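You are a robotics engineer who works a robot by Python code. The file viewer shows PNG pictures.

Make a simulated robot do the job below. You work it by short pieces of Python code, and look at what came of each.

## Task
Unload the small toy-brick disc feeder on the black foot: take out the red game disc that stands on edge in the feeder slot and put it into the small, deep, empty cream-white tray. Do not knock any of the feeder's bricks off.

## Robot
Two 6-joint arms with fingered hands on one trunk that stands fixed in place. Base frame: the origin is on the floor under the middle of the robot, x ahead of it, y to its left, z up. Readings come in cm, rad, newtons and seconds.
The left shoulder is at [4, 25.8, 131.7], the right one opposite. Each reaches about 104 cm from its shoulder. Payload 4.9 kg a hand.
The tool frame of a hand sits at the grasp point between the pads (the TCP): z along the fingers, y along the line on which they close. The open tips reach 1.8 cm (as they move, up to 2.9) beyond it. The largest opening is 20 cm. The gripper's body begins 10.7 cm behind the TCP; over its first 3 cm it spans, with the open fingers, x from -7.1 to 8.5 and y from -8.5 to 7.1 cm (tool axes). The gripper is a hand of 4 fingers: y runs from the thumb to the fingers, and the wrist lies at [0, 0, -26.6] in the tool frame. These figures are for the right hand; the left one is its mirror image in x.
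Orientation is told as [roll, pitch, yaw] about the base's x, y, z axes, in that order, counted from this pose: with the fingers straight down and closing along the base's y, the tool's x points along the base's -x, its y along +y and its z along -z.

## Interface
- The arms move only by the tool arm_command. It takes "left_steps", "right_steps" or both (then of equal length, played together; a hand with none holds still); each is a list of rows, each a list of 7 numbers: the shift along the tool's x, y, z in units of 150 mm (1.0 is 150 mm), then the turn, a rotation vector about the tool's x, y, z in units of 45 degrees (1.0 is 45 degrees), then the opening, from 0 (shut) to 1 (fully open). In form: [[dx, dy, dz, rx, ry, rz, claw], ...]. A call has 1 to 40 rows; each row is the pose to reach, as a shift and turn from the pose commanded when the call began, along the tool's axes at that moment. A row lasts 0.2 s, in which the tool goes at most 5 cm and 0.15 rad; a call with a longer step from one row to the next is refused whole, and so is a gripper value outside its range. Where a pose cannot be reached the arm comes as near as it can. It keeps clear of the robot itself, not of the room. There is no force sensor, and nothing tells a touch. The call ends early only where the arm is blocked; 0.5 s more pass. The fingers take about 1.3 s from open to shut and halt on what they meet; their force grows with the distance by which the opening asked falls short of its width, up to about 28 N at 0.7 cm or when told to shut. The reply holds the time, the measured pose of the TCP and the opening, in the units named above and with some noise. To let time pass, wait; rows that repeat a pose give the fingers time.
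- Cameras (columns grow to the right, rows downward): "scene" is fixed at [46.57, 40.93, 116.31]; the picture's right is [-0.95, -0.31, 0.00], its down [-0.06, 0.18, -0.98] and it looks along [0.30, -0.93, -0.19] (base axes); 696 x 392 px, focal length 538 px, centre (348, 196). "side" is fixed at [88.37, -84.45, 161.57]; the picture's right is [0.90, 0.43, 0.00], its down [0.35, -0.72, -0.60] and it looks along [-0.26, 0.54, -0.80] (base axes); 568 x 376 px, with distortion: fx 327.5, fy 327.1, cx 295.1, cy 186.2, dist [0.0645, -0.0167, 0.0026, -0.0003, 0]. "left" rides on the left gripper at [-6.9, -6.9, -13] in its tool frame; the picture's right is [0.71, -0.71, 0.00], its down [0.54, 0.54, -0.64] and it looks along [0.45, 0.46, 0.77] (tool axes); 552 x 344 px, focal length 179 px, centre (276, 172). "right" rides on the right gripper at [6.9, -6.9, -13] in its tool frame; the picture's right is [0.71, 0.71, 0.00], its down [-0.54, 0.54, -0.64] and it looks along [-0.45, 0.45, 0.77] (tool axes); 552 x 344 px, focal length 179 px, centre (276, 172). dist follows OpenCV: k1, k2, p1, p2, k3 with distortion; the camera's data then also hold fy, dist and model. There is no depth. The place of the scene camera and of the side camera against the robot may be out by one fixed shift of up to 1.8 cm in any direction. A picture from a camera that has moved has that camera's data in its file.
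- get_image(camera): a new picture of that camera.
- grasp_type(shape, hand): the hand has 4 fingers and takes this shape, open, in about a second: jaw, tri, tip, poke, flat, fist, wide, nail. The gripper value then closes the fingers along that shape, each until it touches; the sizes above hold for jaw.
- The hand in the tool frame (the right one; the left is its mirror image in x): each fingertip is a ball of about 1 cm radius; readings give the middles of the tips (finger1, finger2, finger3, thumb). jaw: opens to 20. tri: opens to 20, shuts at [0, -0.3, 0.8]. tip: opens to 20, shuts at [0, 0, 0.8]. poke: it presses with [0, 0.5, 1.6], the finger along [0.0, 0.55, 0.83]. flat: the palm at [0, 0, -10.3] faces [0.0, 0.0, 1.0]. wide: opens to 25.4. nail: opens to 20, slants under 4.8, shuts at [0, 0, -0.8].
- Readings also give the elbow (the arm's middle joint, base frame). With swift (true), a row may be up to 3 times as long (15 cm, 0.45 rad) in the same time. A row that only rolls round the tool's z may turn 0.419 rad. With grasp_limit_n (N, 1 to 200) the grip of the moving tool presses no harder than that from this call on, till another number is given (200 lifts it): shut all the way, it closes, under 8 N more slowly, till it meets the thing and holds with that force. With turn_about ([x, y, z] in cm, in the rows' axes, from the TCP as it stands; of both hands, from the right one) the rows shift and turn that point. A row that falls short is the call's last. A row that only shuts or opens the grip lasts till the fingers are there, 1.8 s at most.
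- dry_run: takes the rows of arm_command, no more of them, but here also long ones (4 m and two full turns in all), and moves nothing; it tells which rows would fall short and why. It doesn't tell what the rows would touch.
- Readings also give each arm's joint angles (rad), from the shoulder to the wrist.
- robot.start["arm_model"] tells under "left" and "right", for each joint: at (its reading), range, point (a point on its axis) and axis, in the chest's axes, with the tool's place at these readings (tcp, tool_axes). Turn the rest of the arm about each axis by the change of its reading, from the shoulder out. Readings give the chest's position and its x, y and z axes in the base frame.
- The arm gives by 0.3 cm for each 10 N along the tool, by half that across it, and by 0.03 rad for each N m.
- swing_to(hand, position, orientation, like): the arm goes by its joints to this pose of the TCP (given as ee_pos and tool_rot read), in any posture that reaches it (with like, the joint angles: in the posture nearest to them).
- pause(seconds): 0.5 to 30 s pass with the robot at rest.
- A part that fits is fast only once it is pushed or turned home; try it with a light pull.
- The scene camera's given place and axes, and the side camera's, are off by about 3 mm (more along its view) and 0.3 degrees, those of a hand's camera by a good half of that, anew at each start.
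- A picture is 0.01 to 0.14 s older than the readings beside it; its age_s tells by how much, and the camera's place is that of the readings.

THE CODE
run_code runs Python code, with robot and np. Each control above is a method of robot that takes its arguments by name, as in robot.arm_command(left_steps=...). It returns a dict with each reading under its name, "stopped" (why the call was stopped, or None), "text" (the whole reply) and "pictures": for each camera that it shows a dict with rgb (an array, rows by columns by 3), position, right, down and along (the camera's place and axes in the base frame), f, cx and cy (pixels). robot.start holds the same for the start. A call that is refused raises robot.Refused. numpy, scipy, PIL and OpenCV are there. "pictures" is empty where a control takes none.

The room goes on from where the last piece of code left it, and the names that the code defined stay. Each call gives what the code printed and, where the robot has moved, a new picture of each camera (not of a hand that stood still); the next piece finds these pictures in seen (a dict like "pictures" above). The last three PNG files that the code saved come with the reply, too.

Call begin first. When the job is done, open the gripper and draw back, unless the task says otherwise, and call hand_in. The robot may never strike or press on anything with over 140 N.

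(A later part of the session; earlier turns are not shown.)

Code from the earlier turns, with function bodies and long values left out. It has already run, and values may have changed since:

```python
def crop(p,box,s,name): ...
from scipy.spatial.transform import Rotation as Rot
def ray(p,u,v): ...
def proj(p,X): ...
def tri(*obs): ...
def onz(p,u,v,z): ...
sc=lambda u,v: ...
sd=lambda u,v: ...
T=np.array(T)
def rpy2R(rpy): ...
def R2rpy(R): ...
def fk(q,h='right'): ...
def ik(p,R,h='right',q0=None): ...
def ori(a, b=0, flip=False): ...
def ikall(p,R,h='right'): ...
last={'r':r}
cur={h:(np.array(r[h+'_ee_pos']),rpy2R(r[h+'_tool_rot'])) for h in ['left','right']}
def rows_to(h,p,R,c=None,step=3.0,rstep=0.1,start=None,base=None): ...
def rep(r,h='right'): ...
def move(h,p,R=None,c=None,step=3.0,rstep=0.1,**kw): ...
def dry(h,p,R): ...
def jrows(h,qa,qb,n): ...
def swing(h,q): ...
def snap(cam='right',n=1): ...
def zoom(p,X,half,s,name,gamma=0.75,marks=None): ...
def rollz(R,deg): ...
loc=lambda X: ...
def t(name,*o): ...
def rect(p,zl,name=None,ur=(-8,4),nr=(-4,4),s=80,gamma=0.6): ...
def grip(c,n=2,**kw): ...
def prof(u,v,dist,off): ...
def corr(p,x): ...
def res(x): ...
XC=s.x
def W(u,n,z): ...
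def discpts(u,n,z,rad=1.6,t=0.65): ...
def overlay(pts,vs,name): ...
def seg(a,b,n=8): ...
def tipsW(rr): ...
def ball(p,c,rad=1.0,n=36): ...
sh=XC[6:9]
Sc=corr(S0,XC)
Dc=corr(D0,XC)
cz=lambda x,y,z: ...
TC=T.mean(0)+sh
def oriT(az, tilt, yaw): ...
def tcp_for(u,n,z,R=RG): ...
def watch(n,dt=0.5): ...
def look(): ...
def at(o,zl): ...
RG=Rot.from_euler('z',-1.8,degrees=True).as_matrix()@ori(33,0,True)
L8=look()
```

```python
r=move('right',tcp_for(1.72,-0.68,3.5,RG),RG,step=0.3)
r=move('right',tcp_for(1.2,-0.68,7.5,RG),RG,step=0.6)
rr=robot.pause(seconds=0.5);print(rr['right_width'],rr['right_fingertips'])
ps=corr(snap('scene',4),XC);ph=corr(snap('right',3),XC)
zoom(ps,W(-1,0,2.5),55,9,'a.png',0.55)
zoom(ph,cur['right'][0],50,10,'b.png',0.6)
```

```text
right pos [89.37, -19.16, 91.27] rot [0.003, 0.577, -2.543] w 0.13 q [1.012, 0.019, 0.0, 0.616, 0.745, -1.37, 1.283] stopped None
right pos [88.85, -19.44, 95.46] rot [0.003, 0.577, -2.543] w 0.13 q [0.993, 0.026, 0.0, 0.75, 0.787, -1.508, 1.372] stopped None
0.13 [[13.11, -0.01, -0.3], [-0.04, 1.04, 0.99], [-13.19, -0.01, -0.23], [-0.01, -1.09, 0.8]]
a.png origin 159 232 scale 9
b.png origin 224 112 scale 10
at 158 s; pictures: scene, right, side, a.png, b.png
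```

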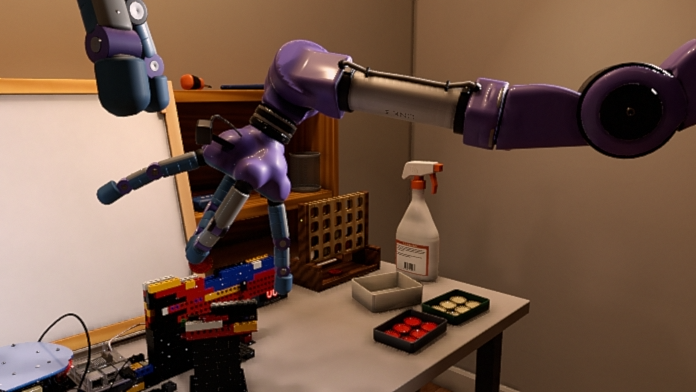

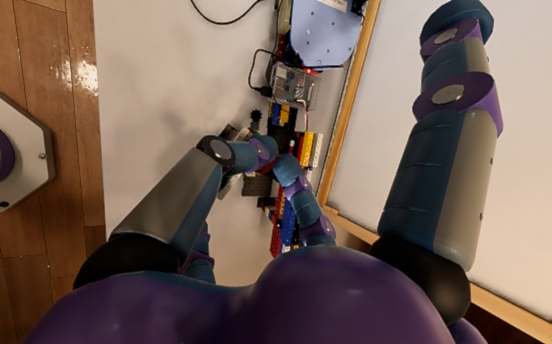

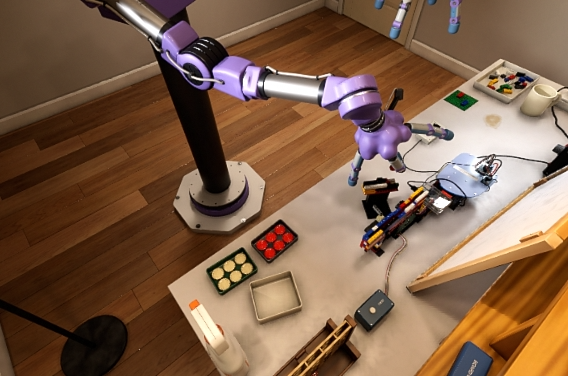

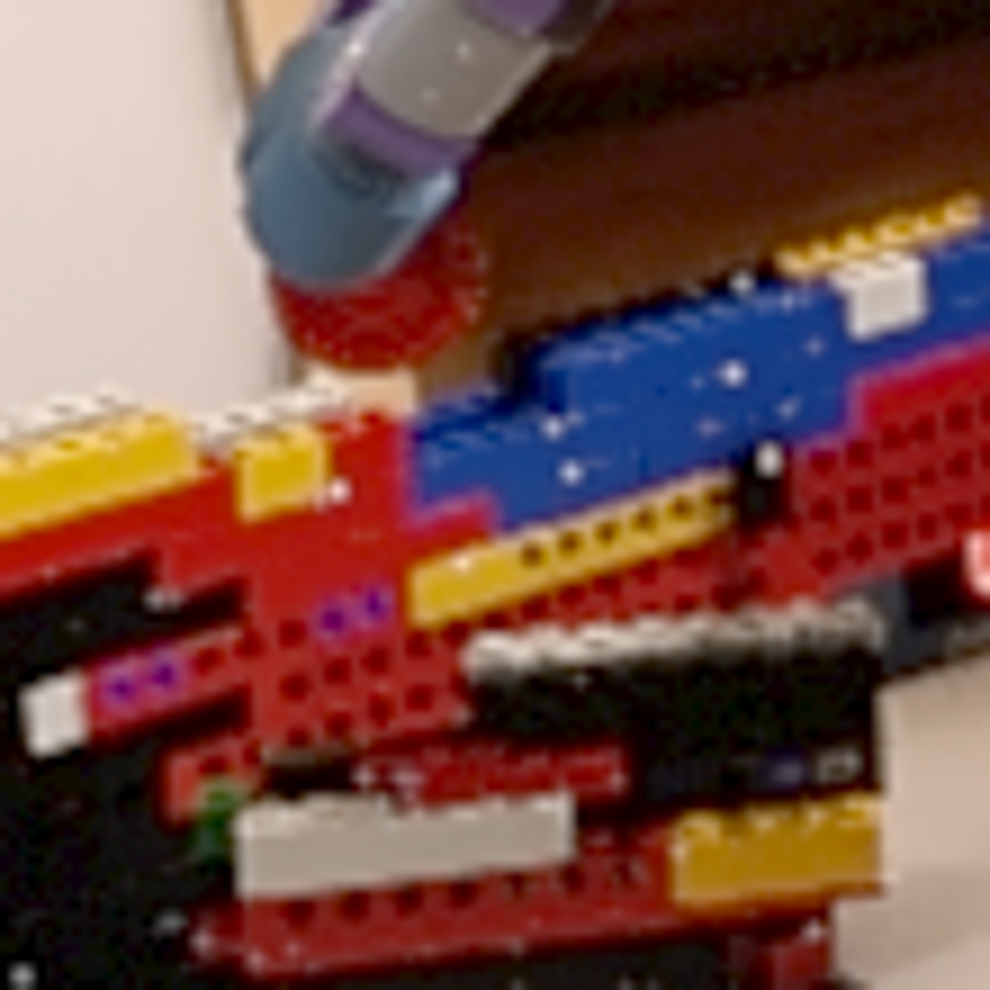

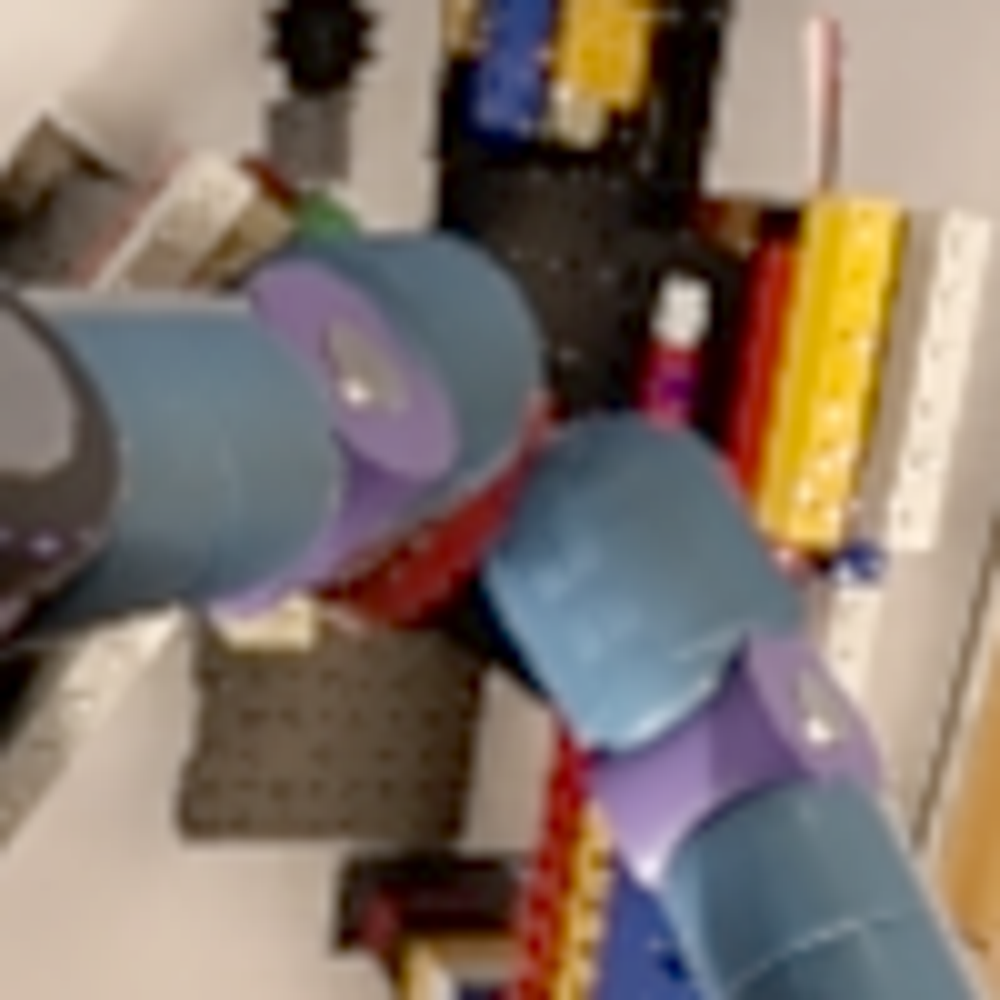

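```python
print('box',[onz(Dc,u,v,77.5) for u,v in [(355,315),(379,289),(394,304),(371,325)]])
RT=oriT(-55,22,35)
dl=np.array([-1.38,0,1.63])
pT=np.array([TC[0],TC[1],77.8])-(RT@dl)*[1,1,0]
print('release tcp',pT,ik(pT,RT,'right',[0.64,0.37,0,0.88,0.4,-1.5,1.3]))
r=move('right',cur['right'][0]+[-2,-1,3],RG,step=1.0)
r=move('right',[76,-38,97],RG,step=1.5)
r=move('right',[73,-48,95],RT,step=1.2,rstep=0.05)
r=move('right',pT+[0,0,10],RT,step=1.2)
rr=robot.pause(seconds=0.5);print(rr['right_width'],rr['right_fingertips'])
ps=corr(snap('scene',3),XC);ph=corr(snap('right',3),XC)
zoom(ps,pT+[0,0,5],90,5,'a.png',0.65)
zoom(ph,pT,90,5,'b.png',0.7,marks=T+sh)
```

```text
box [array([ 91.79, -55.3 ,  77.5 ]), array([ 95.23, -46.46,  77.5 ]), array([ 99.67, -48.46,  77.5 ]), array([ 96.  , -55.78,  77.5 ])]
release tcp [ 72.78 -58.32  77.8 ] (array([ 0.7 ,  0.37,  0.  ,  0.79,  0.44, -1.47,  1.18]), np.float64(4.154522617521056e-14))
right pos [86.89, -20.34, 98.38] rot [0.003, 0.577, -2.543] w 0.13 q [0.932, 0.042, 0.0, 0.937, 0.857, -1.665, 1.471] stopped None
right pos [76.08, -38.18, 96.9] rot [0.004, 0.581, -2.545] w 0.13 q [0.632, 0.422, 0.0, 1.332, 1.311, -1.841, 1.517] stopped None
right pos [73.16, -48.14, 95.03] rot [0.388, 0.004, -2.527] w 0.01 q [0.705, 0.274, 0.0, 1.271, 0.668, -2.131, 1.522] stopped None
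right pos [73.02, -58.5, 87.73] rot [0.386, 0.004, -2.527] w 0.05 q [0.705, 0.415, 0.0, 1.025, 0.614, -1.775, 1.279] stopped None
0.05 [[13.11, -0.01, -0.3], [-0.01, 1.09, 0.9], [-13.19, -0.01, -0.23], [-0.01, -1.09, 0.8]]
a.png origin 292 173 scale 5
b.png origin 162 8 scale 5
at 168 s; pictures: scene, right, side, a.png, b.png
```

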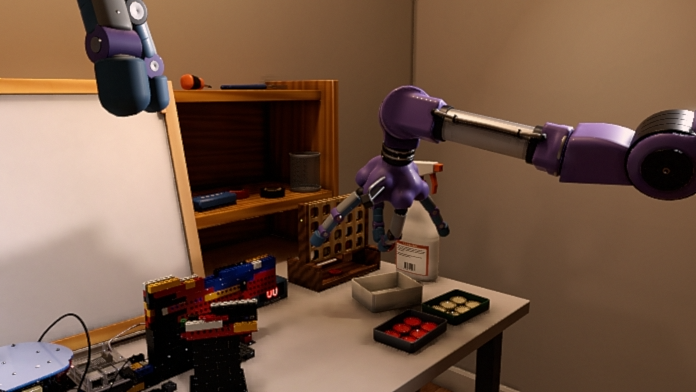

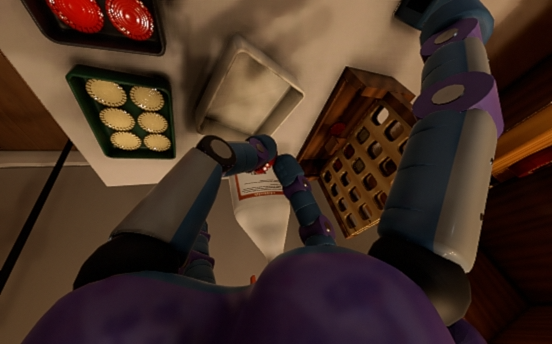

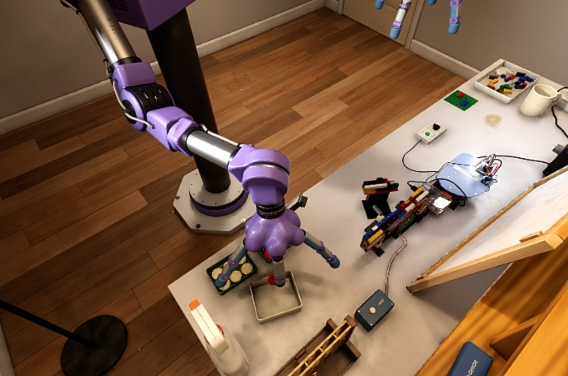

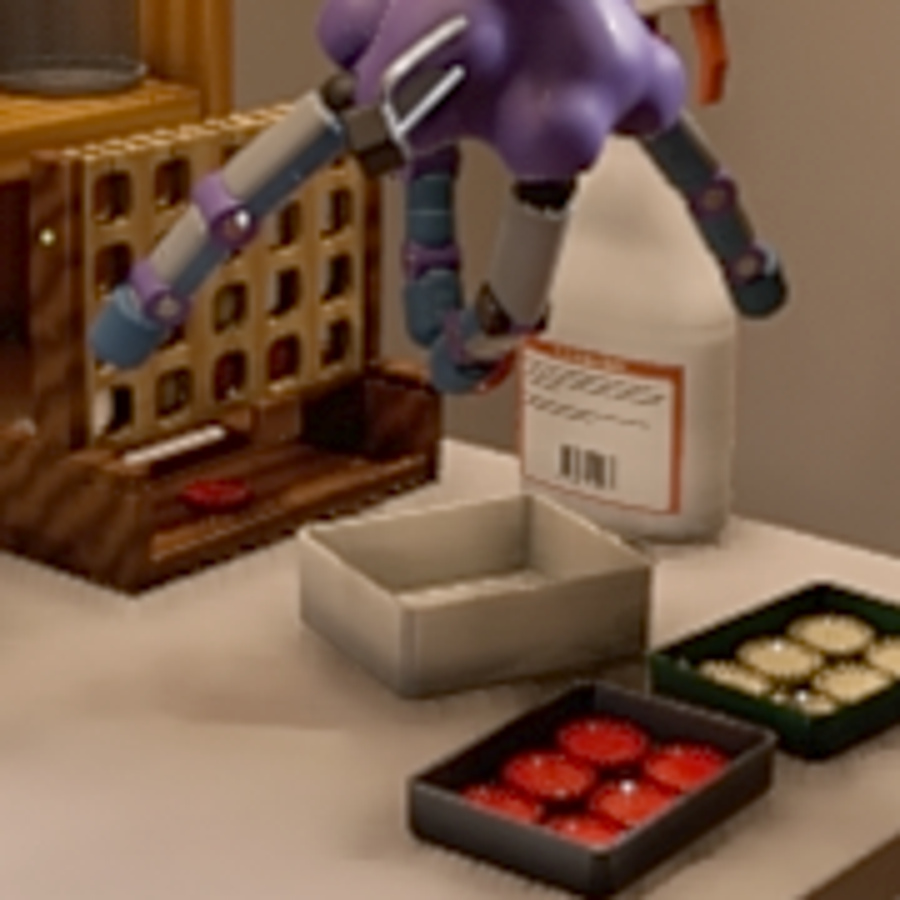

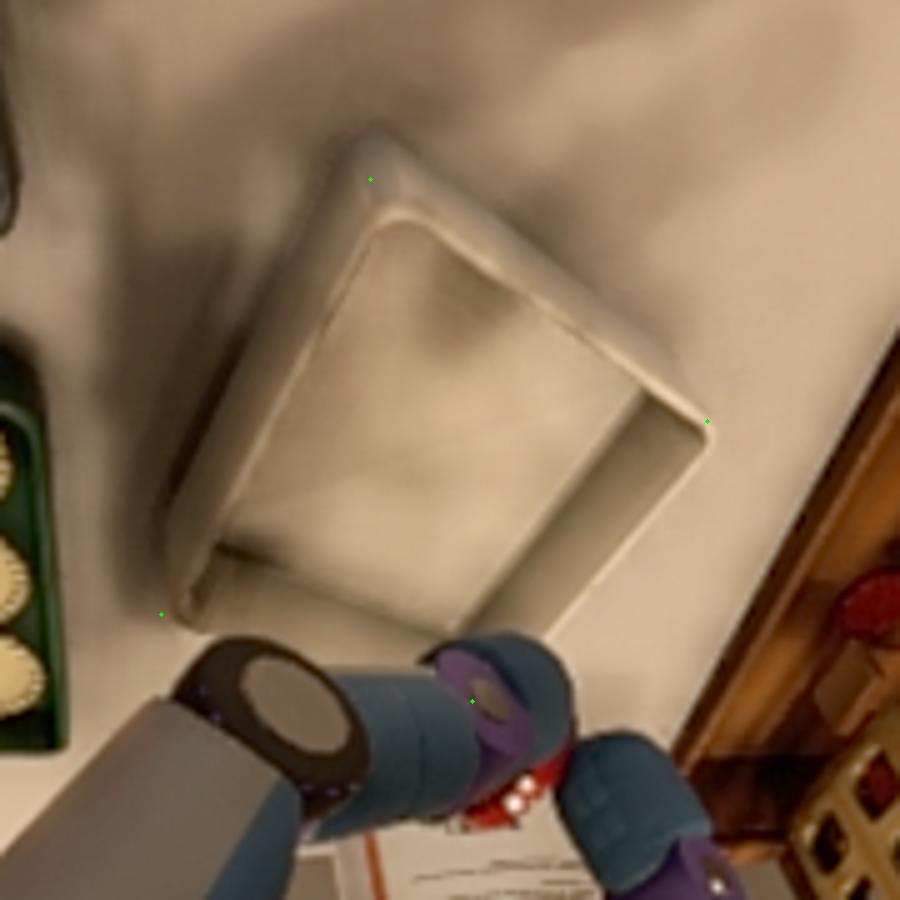

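```python
hb=lambda x,y:(ph,162+x/5,8+y/5)
scc=lambda u,v:(Sc,330+u/6,250+v/6); sdc=lambda u,v:(Dc,190+u/7,205+v/7)
T2=[]
for a,b,c in [((262,272),(703,462),(395,208)),((135,178),(783,708),(712,432)),((555,210),(420,548),(180,618))]:
    X,e=tri(scc(*a),sdc(*b),hb(*c),hb(*c),hb(*c));T2.append(X);print(X,e)
TC2=(T2[1]+T2[2])/2;print('centre',TC2)
print('floor corner',tri(hb(228,535),(Dc,190+440/7,205+583/7)), tri(hb(645,390),(Dc,190+762/7,205+705/7)))
q=np.array(last['r']['right_joint angles'])
aw=np.array([np.cos(np.radians(-50)),np.sin(np.radians(-50)),0]);sx=np.array([np.cos(np.radians(40)),np.sin(np.radians(40)),0])
pT=np.array([TC2[0],TC2[1],78.0])+0.5*aw+0.3*sx
for tilt in [12,14,16,18,20,22]:
    print(tilt,pT,*ik(pT,oriT(-52,tilt,38),'right',q))
```

```text
[ 72.9  -52.73  78.27] [0.3, 0.35, 0.15, 0.15, 0.15]
[ 79.26 -59.46  78.28] [0.18, 0.11, 0.07, 0.07, 0.07]
[ 64.95 -60.18  78.45] [0.18, 0.29, 0.14, 0.14, 0.14]
centre [ 72.11 -59.82  78.37]
floor corner (array([ 65.96, -60.18,  76.01]), [0.59, 0.59]) (array([ 78.21, -59.09,  76.45]), [0.07, 0.07])
12 [ 72.66 -60.01  78.  ] [ 0.96  0.41  0.    0.38  0.53 -1.42  0.96] 7.926680037144054e-14
14 [ 72.66 -60.01  78.  ] [ 0.88  0.41  0.    0.51  0.54 -1.46  1.  ] 7.941286824882044e-14
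16 [ 72.66 -60.01  78.  ] [ 0.82  0.41  0.    0.6   0.54 -1.46  1.03] 4.6145562035207514e-14
18 [ 72.66 -60.01  78.  ] [ 0.78  0.4   0.    0.67  0.52 -1.46  1.05] 3.8761044934120775e-13
20 [ 72.66 -60.01  78.  ] [ 0.74  0.4   0.    0.73  0.5  -1.46  1.07] 3.598042359383255e-14
22 [ 72.66 -60.01  78.  ] [ 0.71  0.4   0.    0.78  0.48 -1.44  1.09] 4.75213655445629e-14
at 168 s; pictures: none, as the robot has not moved
```

```python
c4=T2[1]+T2[2]-T2[0];C=[T2[0],T2[1],c4,T2[2]]
m=[]
for c in C:
    ci=c+(TC2-c)*0.03
    for z in [74.5,75.5,76.5,78.35]: m.append([ci[0],ci[1],z])
m=np.array(m)
zoom(ph,TC2-[0,0,2],70,7,'a.png',0.7,marks=m)
zoom(Dc,TC2-[0,0,2],35,14,'b.png',0.8,marks=m)
zoom(Sc,TC2-[0,0,2],42,12,'c.png',0.7,marks=m)
```

```text
a.png origin 178 33 scale 7
b.png origin 241 263 scale 14
c.png origin 345 249 scale 12
at 168 s; pictures: a.png, b.png, c.png
```

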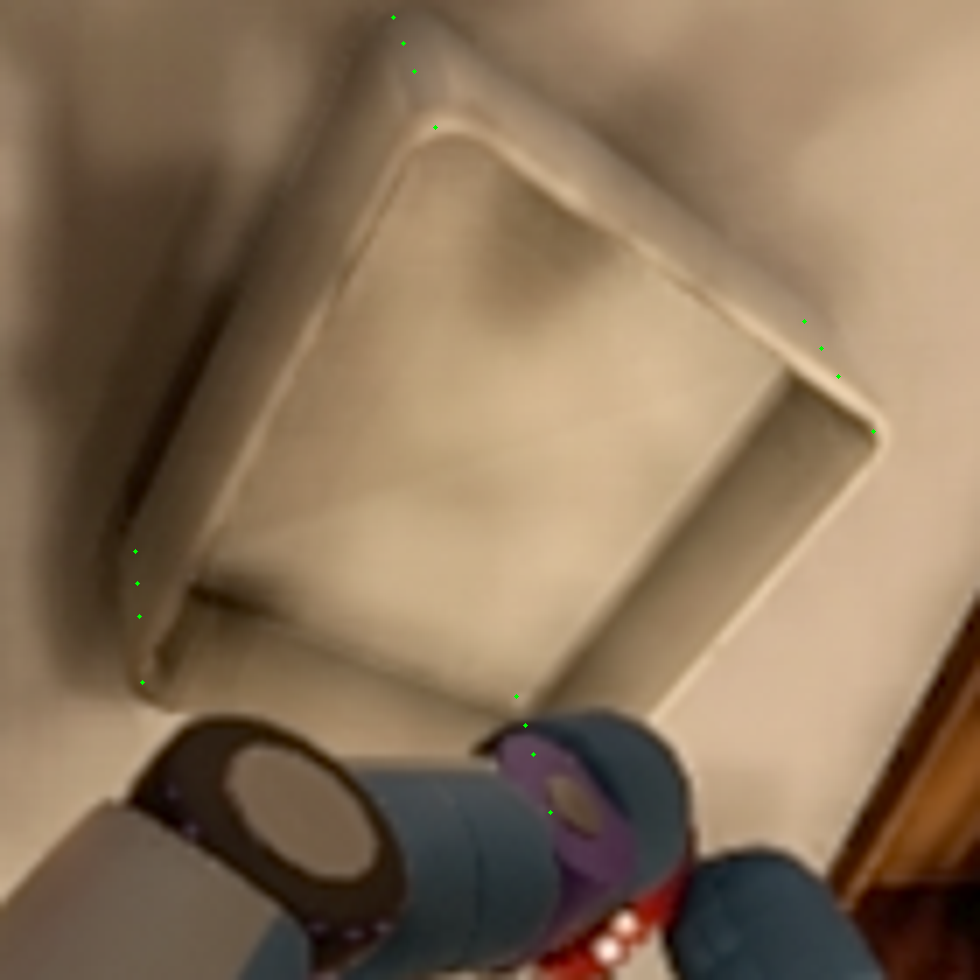

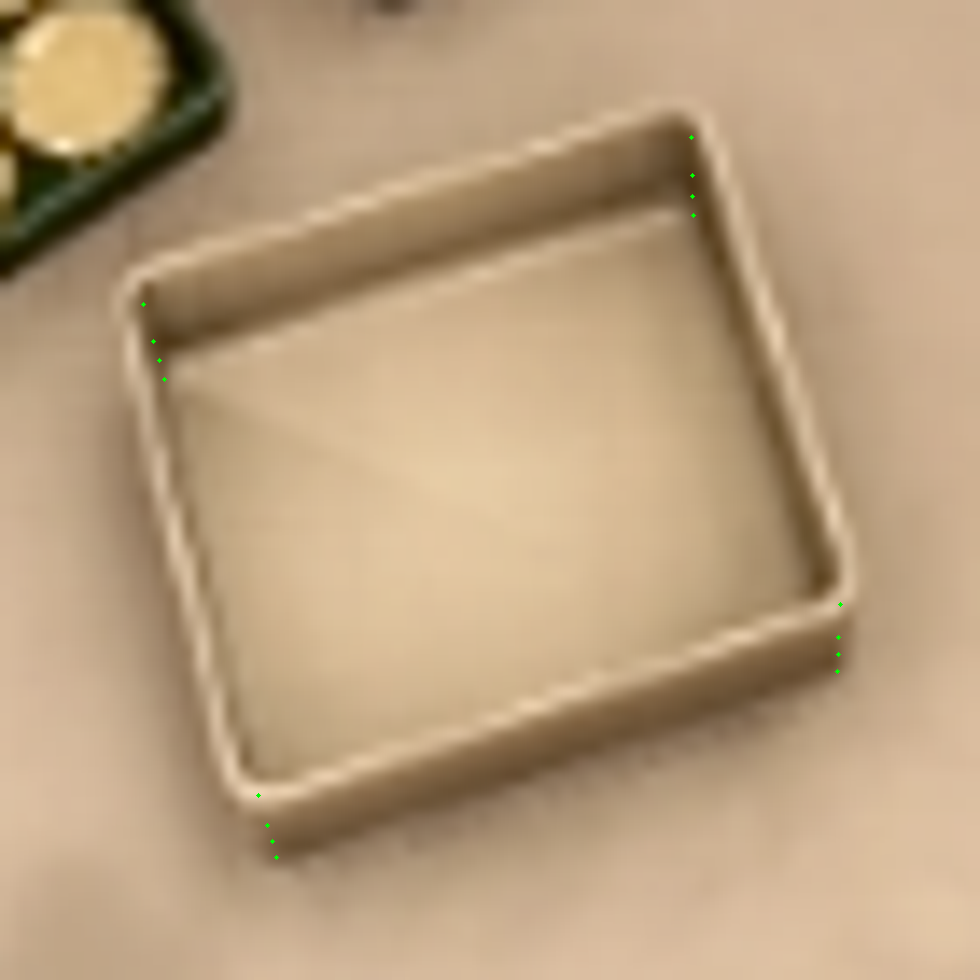

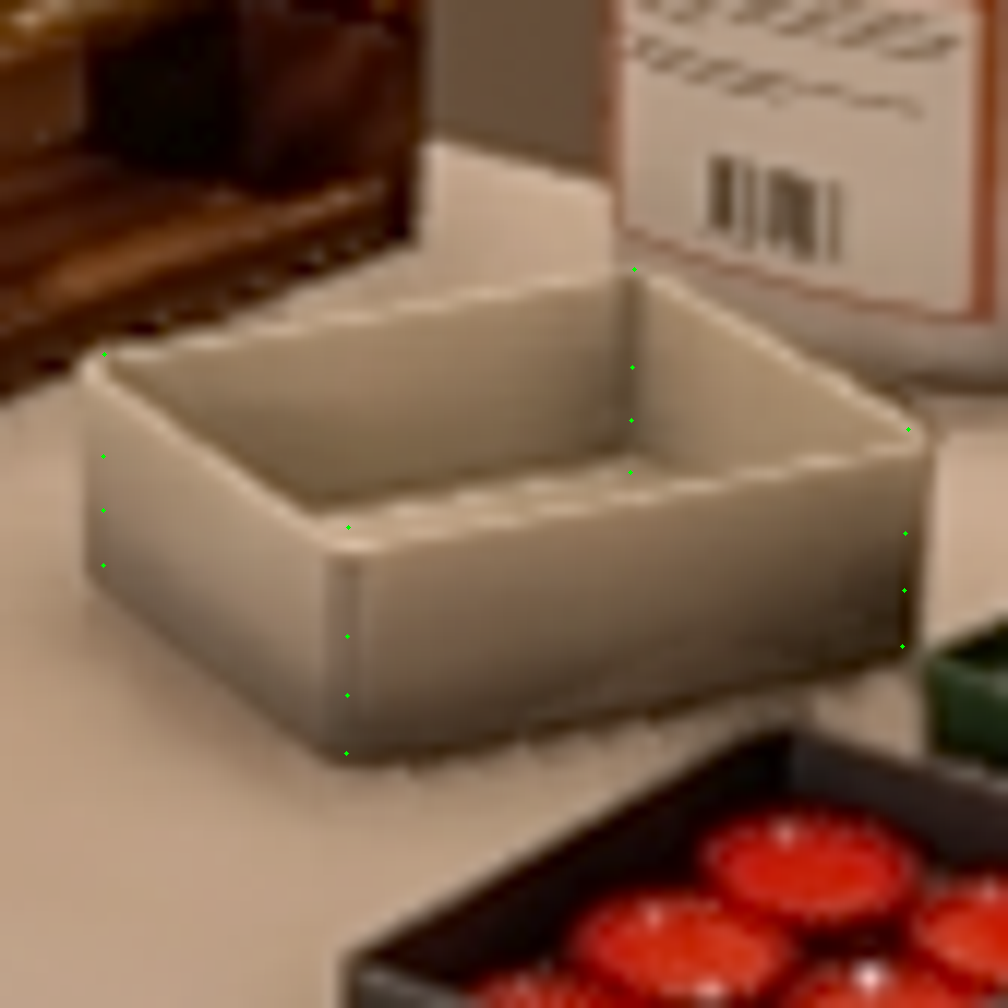

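```python
print('green tray',[onz(Dc,190+u/7,205+v/7,76.5) for u,v in [(120,460),(365,298),(470,450),(215,625)]])
RT=oriT(-52,14,38)
r=move('right',pT+[-0.1,0.1,7],RT,step=1.0,rstep=0.04)
r=move('right',pT+[-0.1,0.1,3.0],RT,step=0.7)
def look2():
    rr=robot.pause(seconds=0.5);last['r']=rr;print(rr['right_ee_pos'],rr['right_width'],tipsW(rr))
    ps=corr(snap('scene',3),XC);ph=corr(snap('right',3),XC);pd=corr(snap('side',3),XC)
    zoom(ps,TC2+[0,0,2],80,6,'a.png',0.65)
    zoom(ph,TC2-[0,0,2],90,5,'b.png',0.7)
    zoom(pd,TC2,70,7,'c.png',0.8)
look2()
```

```text
green tray [array([ 51.87, -61.41,  76.5 ]), array([ 56.81, -51.49,  76.5 ]), array([ 63.9 , -55.28,  76.5 ]), array([ 58.77, -65.18,  76.5 ])]
right pos [72.84, -59.93, 84.95] rot [0.247, 0.005, -2.473] w 0.04 q [0.824, 0.442, 0.0, 0.768, 0.686, -1.716, 1.119] stopped None
right pos [72.73, -59.99, 81.0] rot [0.247, 0.006, -2.473] w 0.04 q [0.836, 0.424, 0.0, 0.653, 0.614, -1.58, 1.056] stopped None
[72.72, -60.01, 81.02] 0.04 [[ 82.96 -51.83  81.39]
 [ 73.51 -61.02  80.42]
 [ 62.32 -68.12  81.16]
 [ 72.19 -59.34  79.98]]
a.png origin 307 192 scale 6
b.png origin 171 41 scale 5
c.png origin 206 225 scale 7
at 172 s; pictures: scene, right, side, a.png, b.png, c.png
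```

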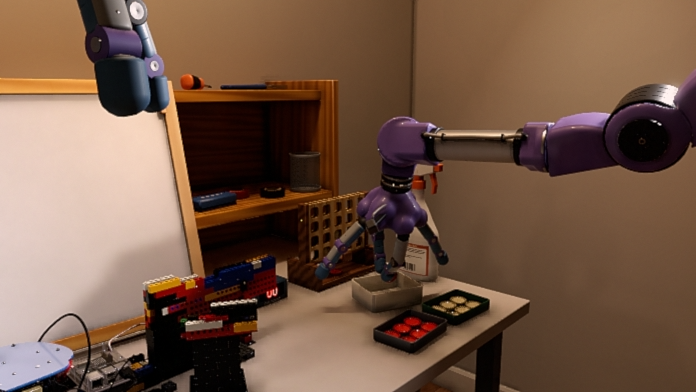

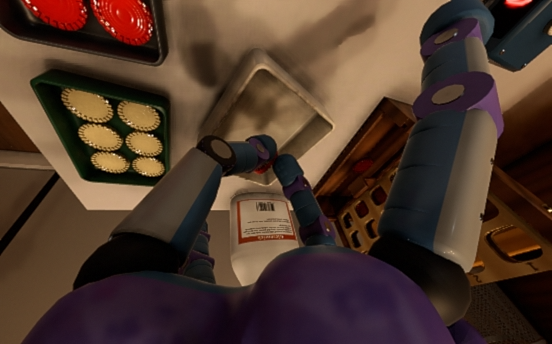

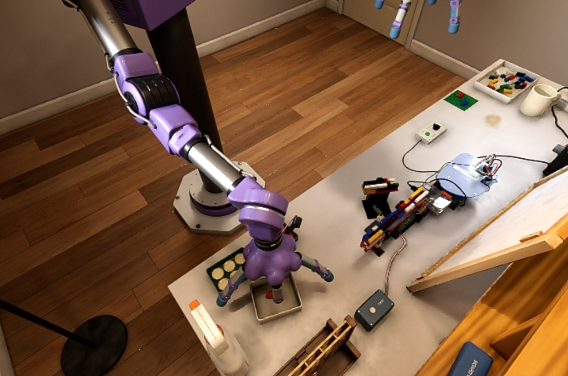

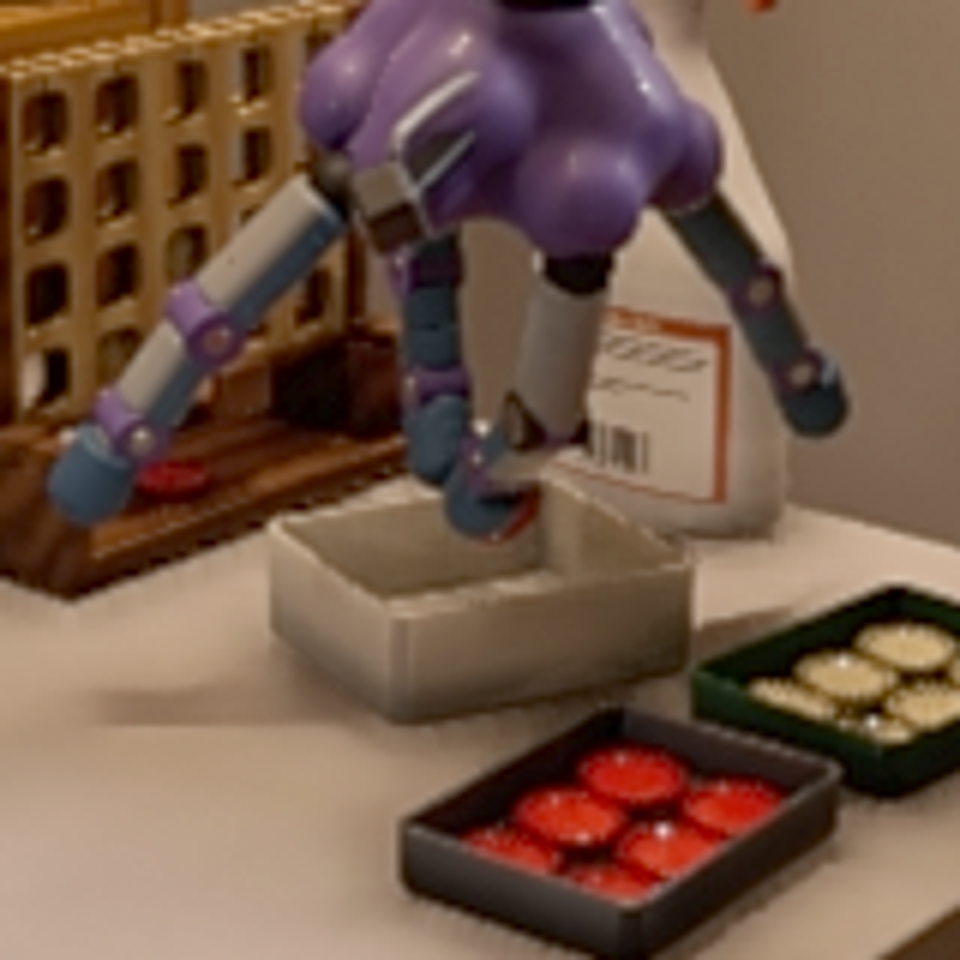

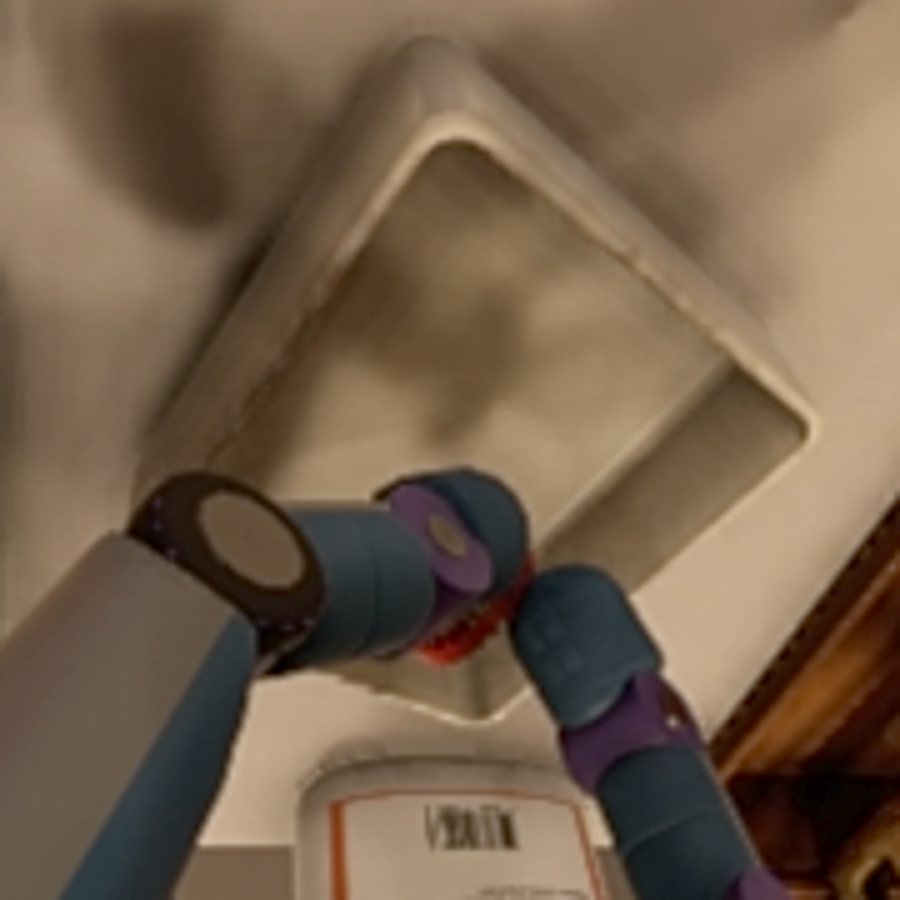

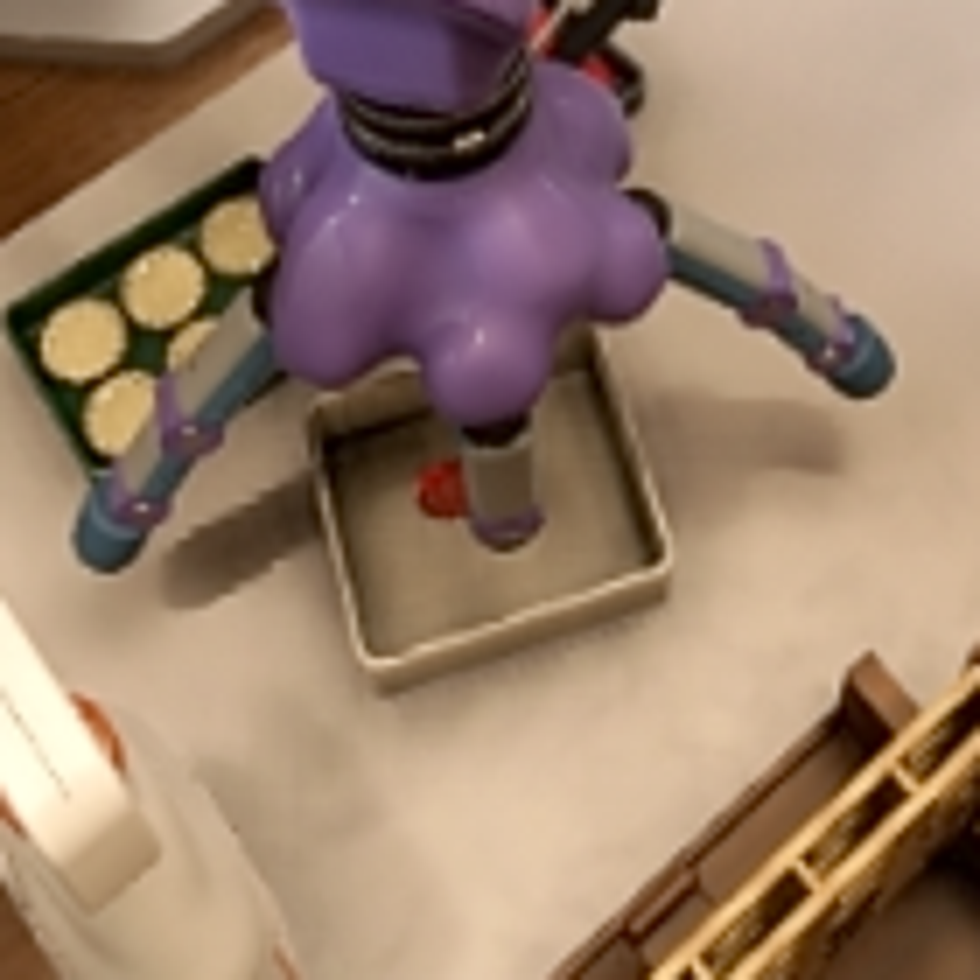

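```python
r=move('right',pT+[-0.1,0.1,0.1],RT,step=0.4)
robot.pause(seconds=0.5)
grip(0.07,3)
look2()
```

```text
right pos [72.82, -60.05, 77.94] rot [0.251, 0.004, -2.472] w 0.04 q [0.876, 0.408, 0.0, 0.515, 0.545, -1.45, 0.997] stopped None
c 0.07 w 1.38 [[14.45, -0.01, -1.31], [-0.03, 1.7, 0.76], [-14.62, -0.02, -1.27], [0.07, -1.72, 0.8]] None
[72.82, -60.05, 77.95] 1.38 [[ 83.97 -50.87  79.3 ]
 [ 73.93 -61.51  77.63]
 [ 61.1  -68.81  79.21]
 [ 71.97 -58.85  76.75]]
a.png origin 307 192 scale 6
b.png origin 174 59 scale 5
c.png origin 206 225 scale 7
at 176 s; pictures: scene, right, side, a.png, b.png, c.png
```

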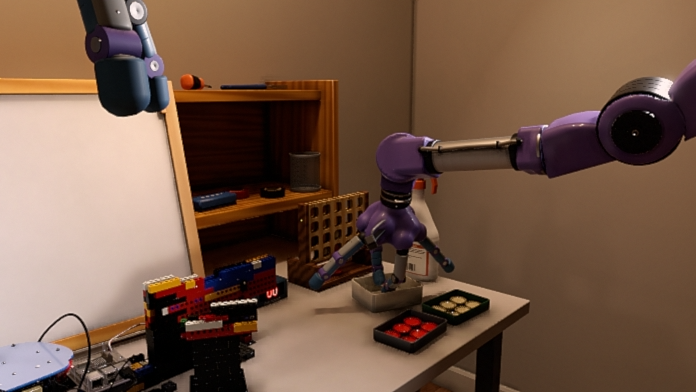

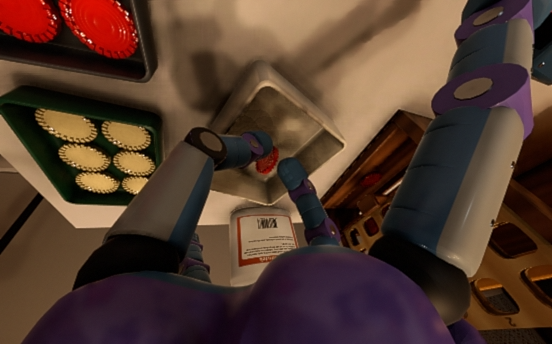

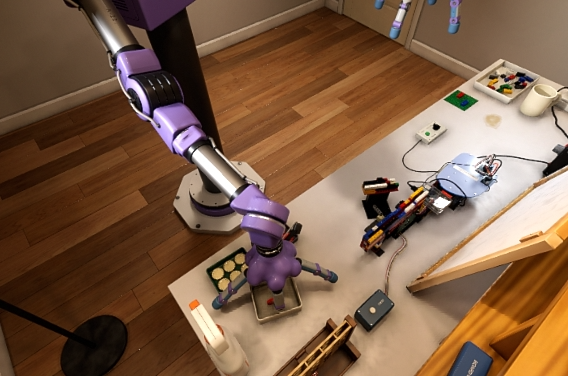

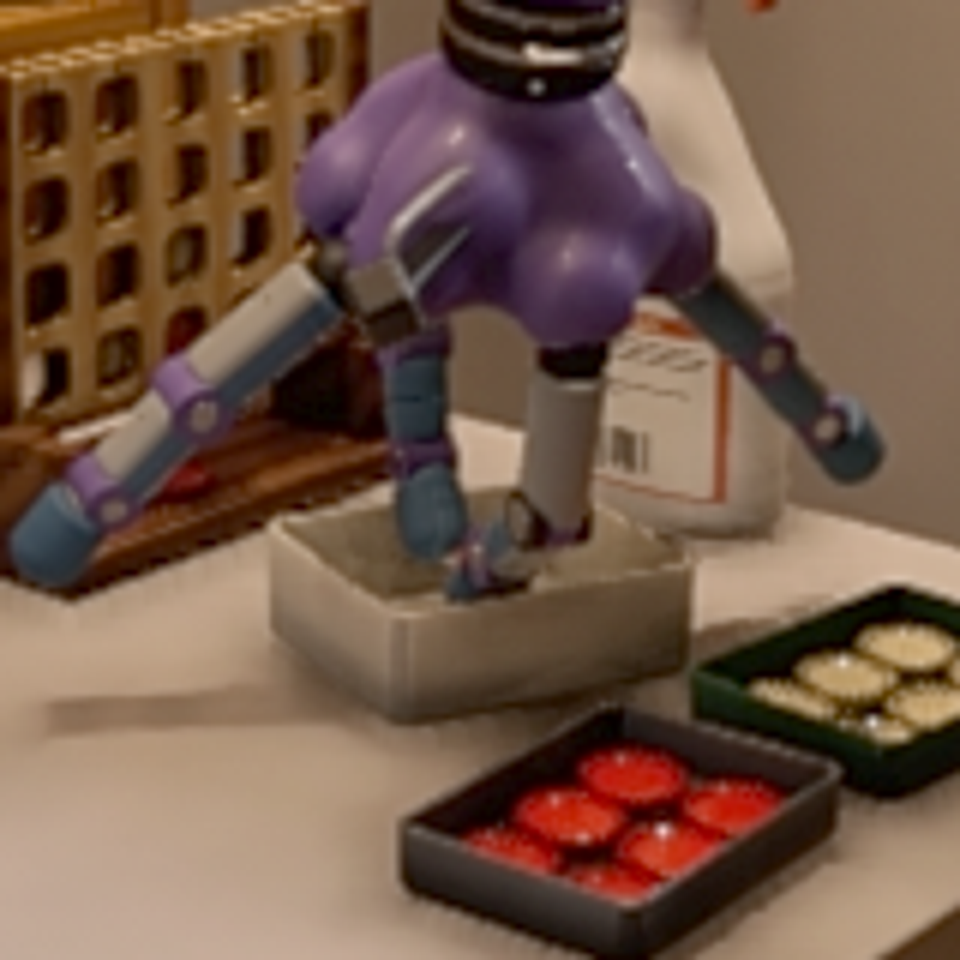

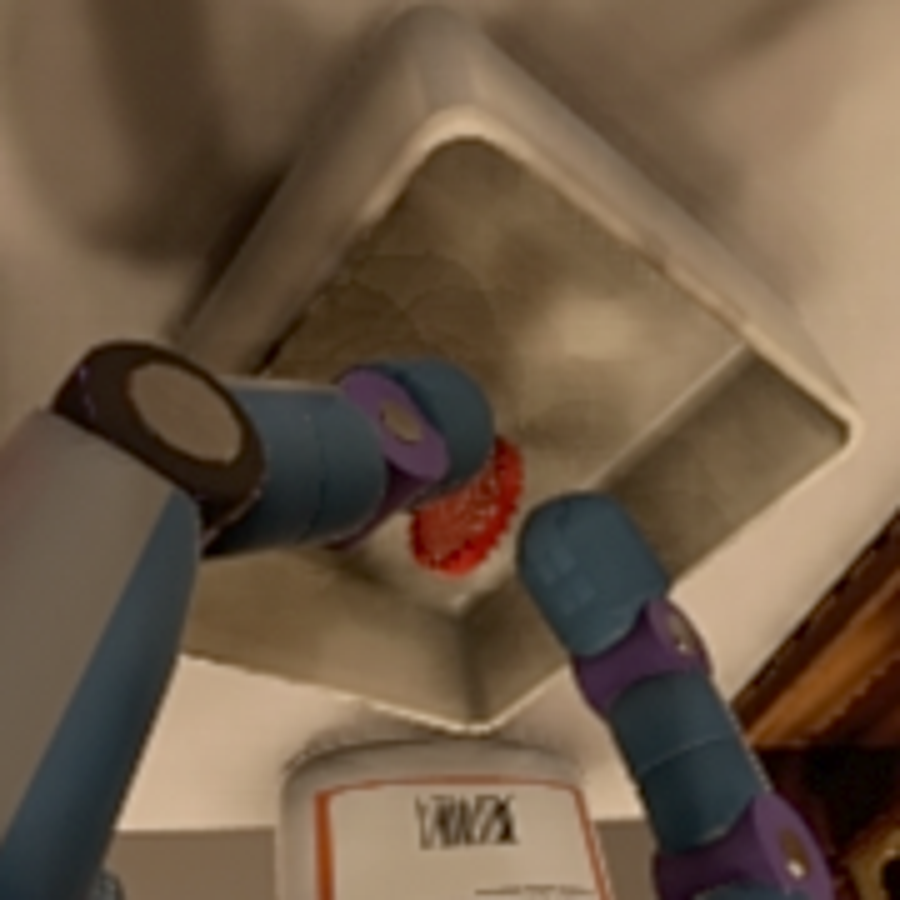

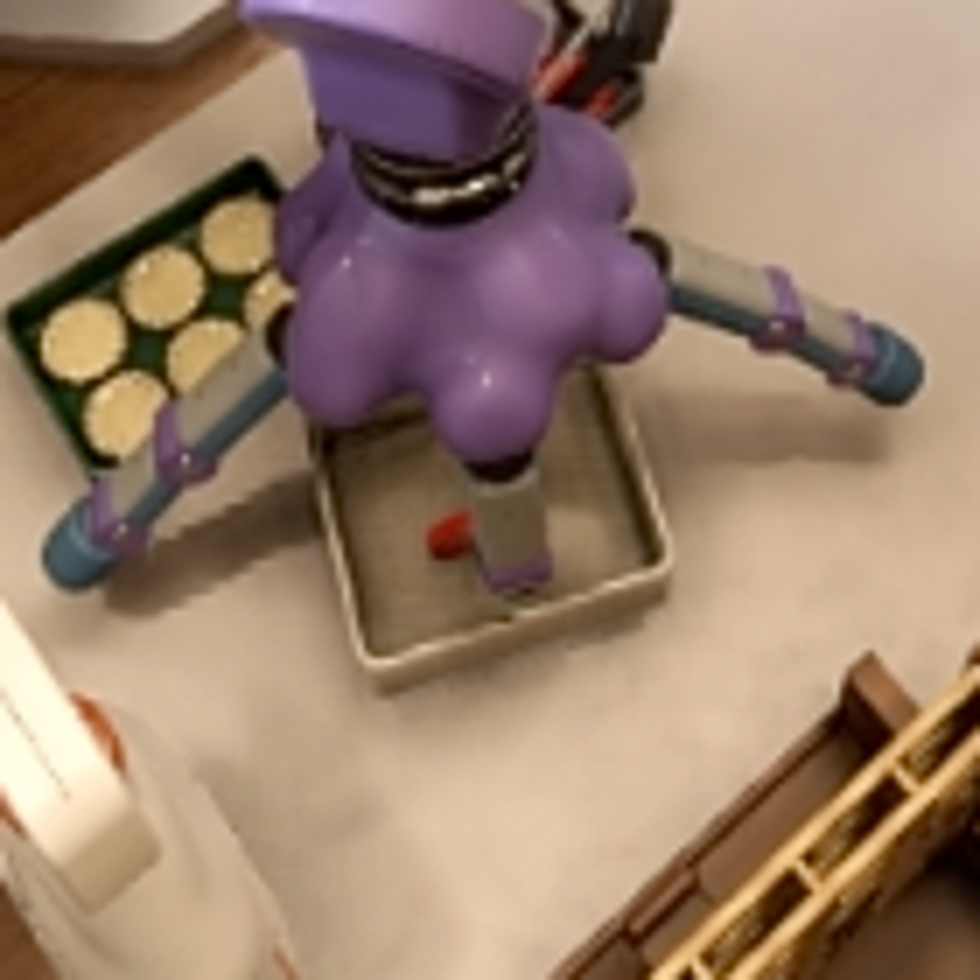

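```python
r=move('right',pT+[-0.1,0.1,4],RT,step=0.5)
r=move('right',pT+[-0.5,0.6,9],RT,step=1.2)
robot.pause(seconds=1.5)
look2()
```

```text
right pos [72.91, -60.06, 81.93] rot [0.249, 0.006, -2.476] w 1.38 q [0.829, 0.428, 0.0, 0.688, 0.632, -1.614, 1.075] stopped None
right pos [72.51, -59.5, 86.98] rot [0.249, 0.006, -2.476] w 1.38 q [0.799, 0.45, 0.0, 0.857, 0.737, -1.803, 1.173] stopped None
[72.52, -59.51, 86.99] 1.38 [[ 83.67 -50.33  88.34]
 [ 73.63 -60.97  86.67]
 [ 60.8  -68.27  88.25]
 [ 71.67 -58.31  85.79]]
a.png origin 307 192 scale 6
b.png origin 168 15 scale 5
c.png origin 206 225 scale 7
at 182 s; pictures: scene, right, side, a.png, b.png, c.png
```

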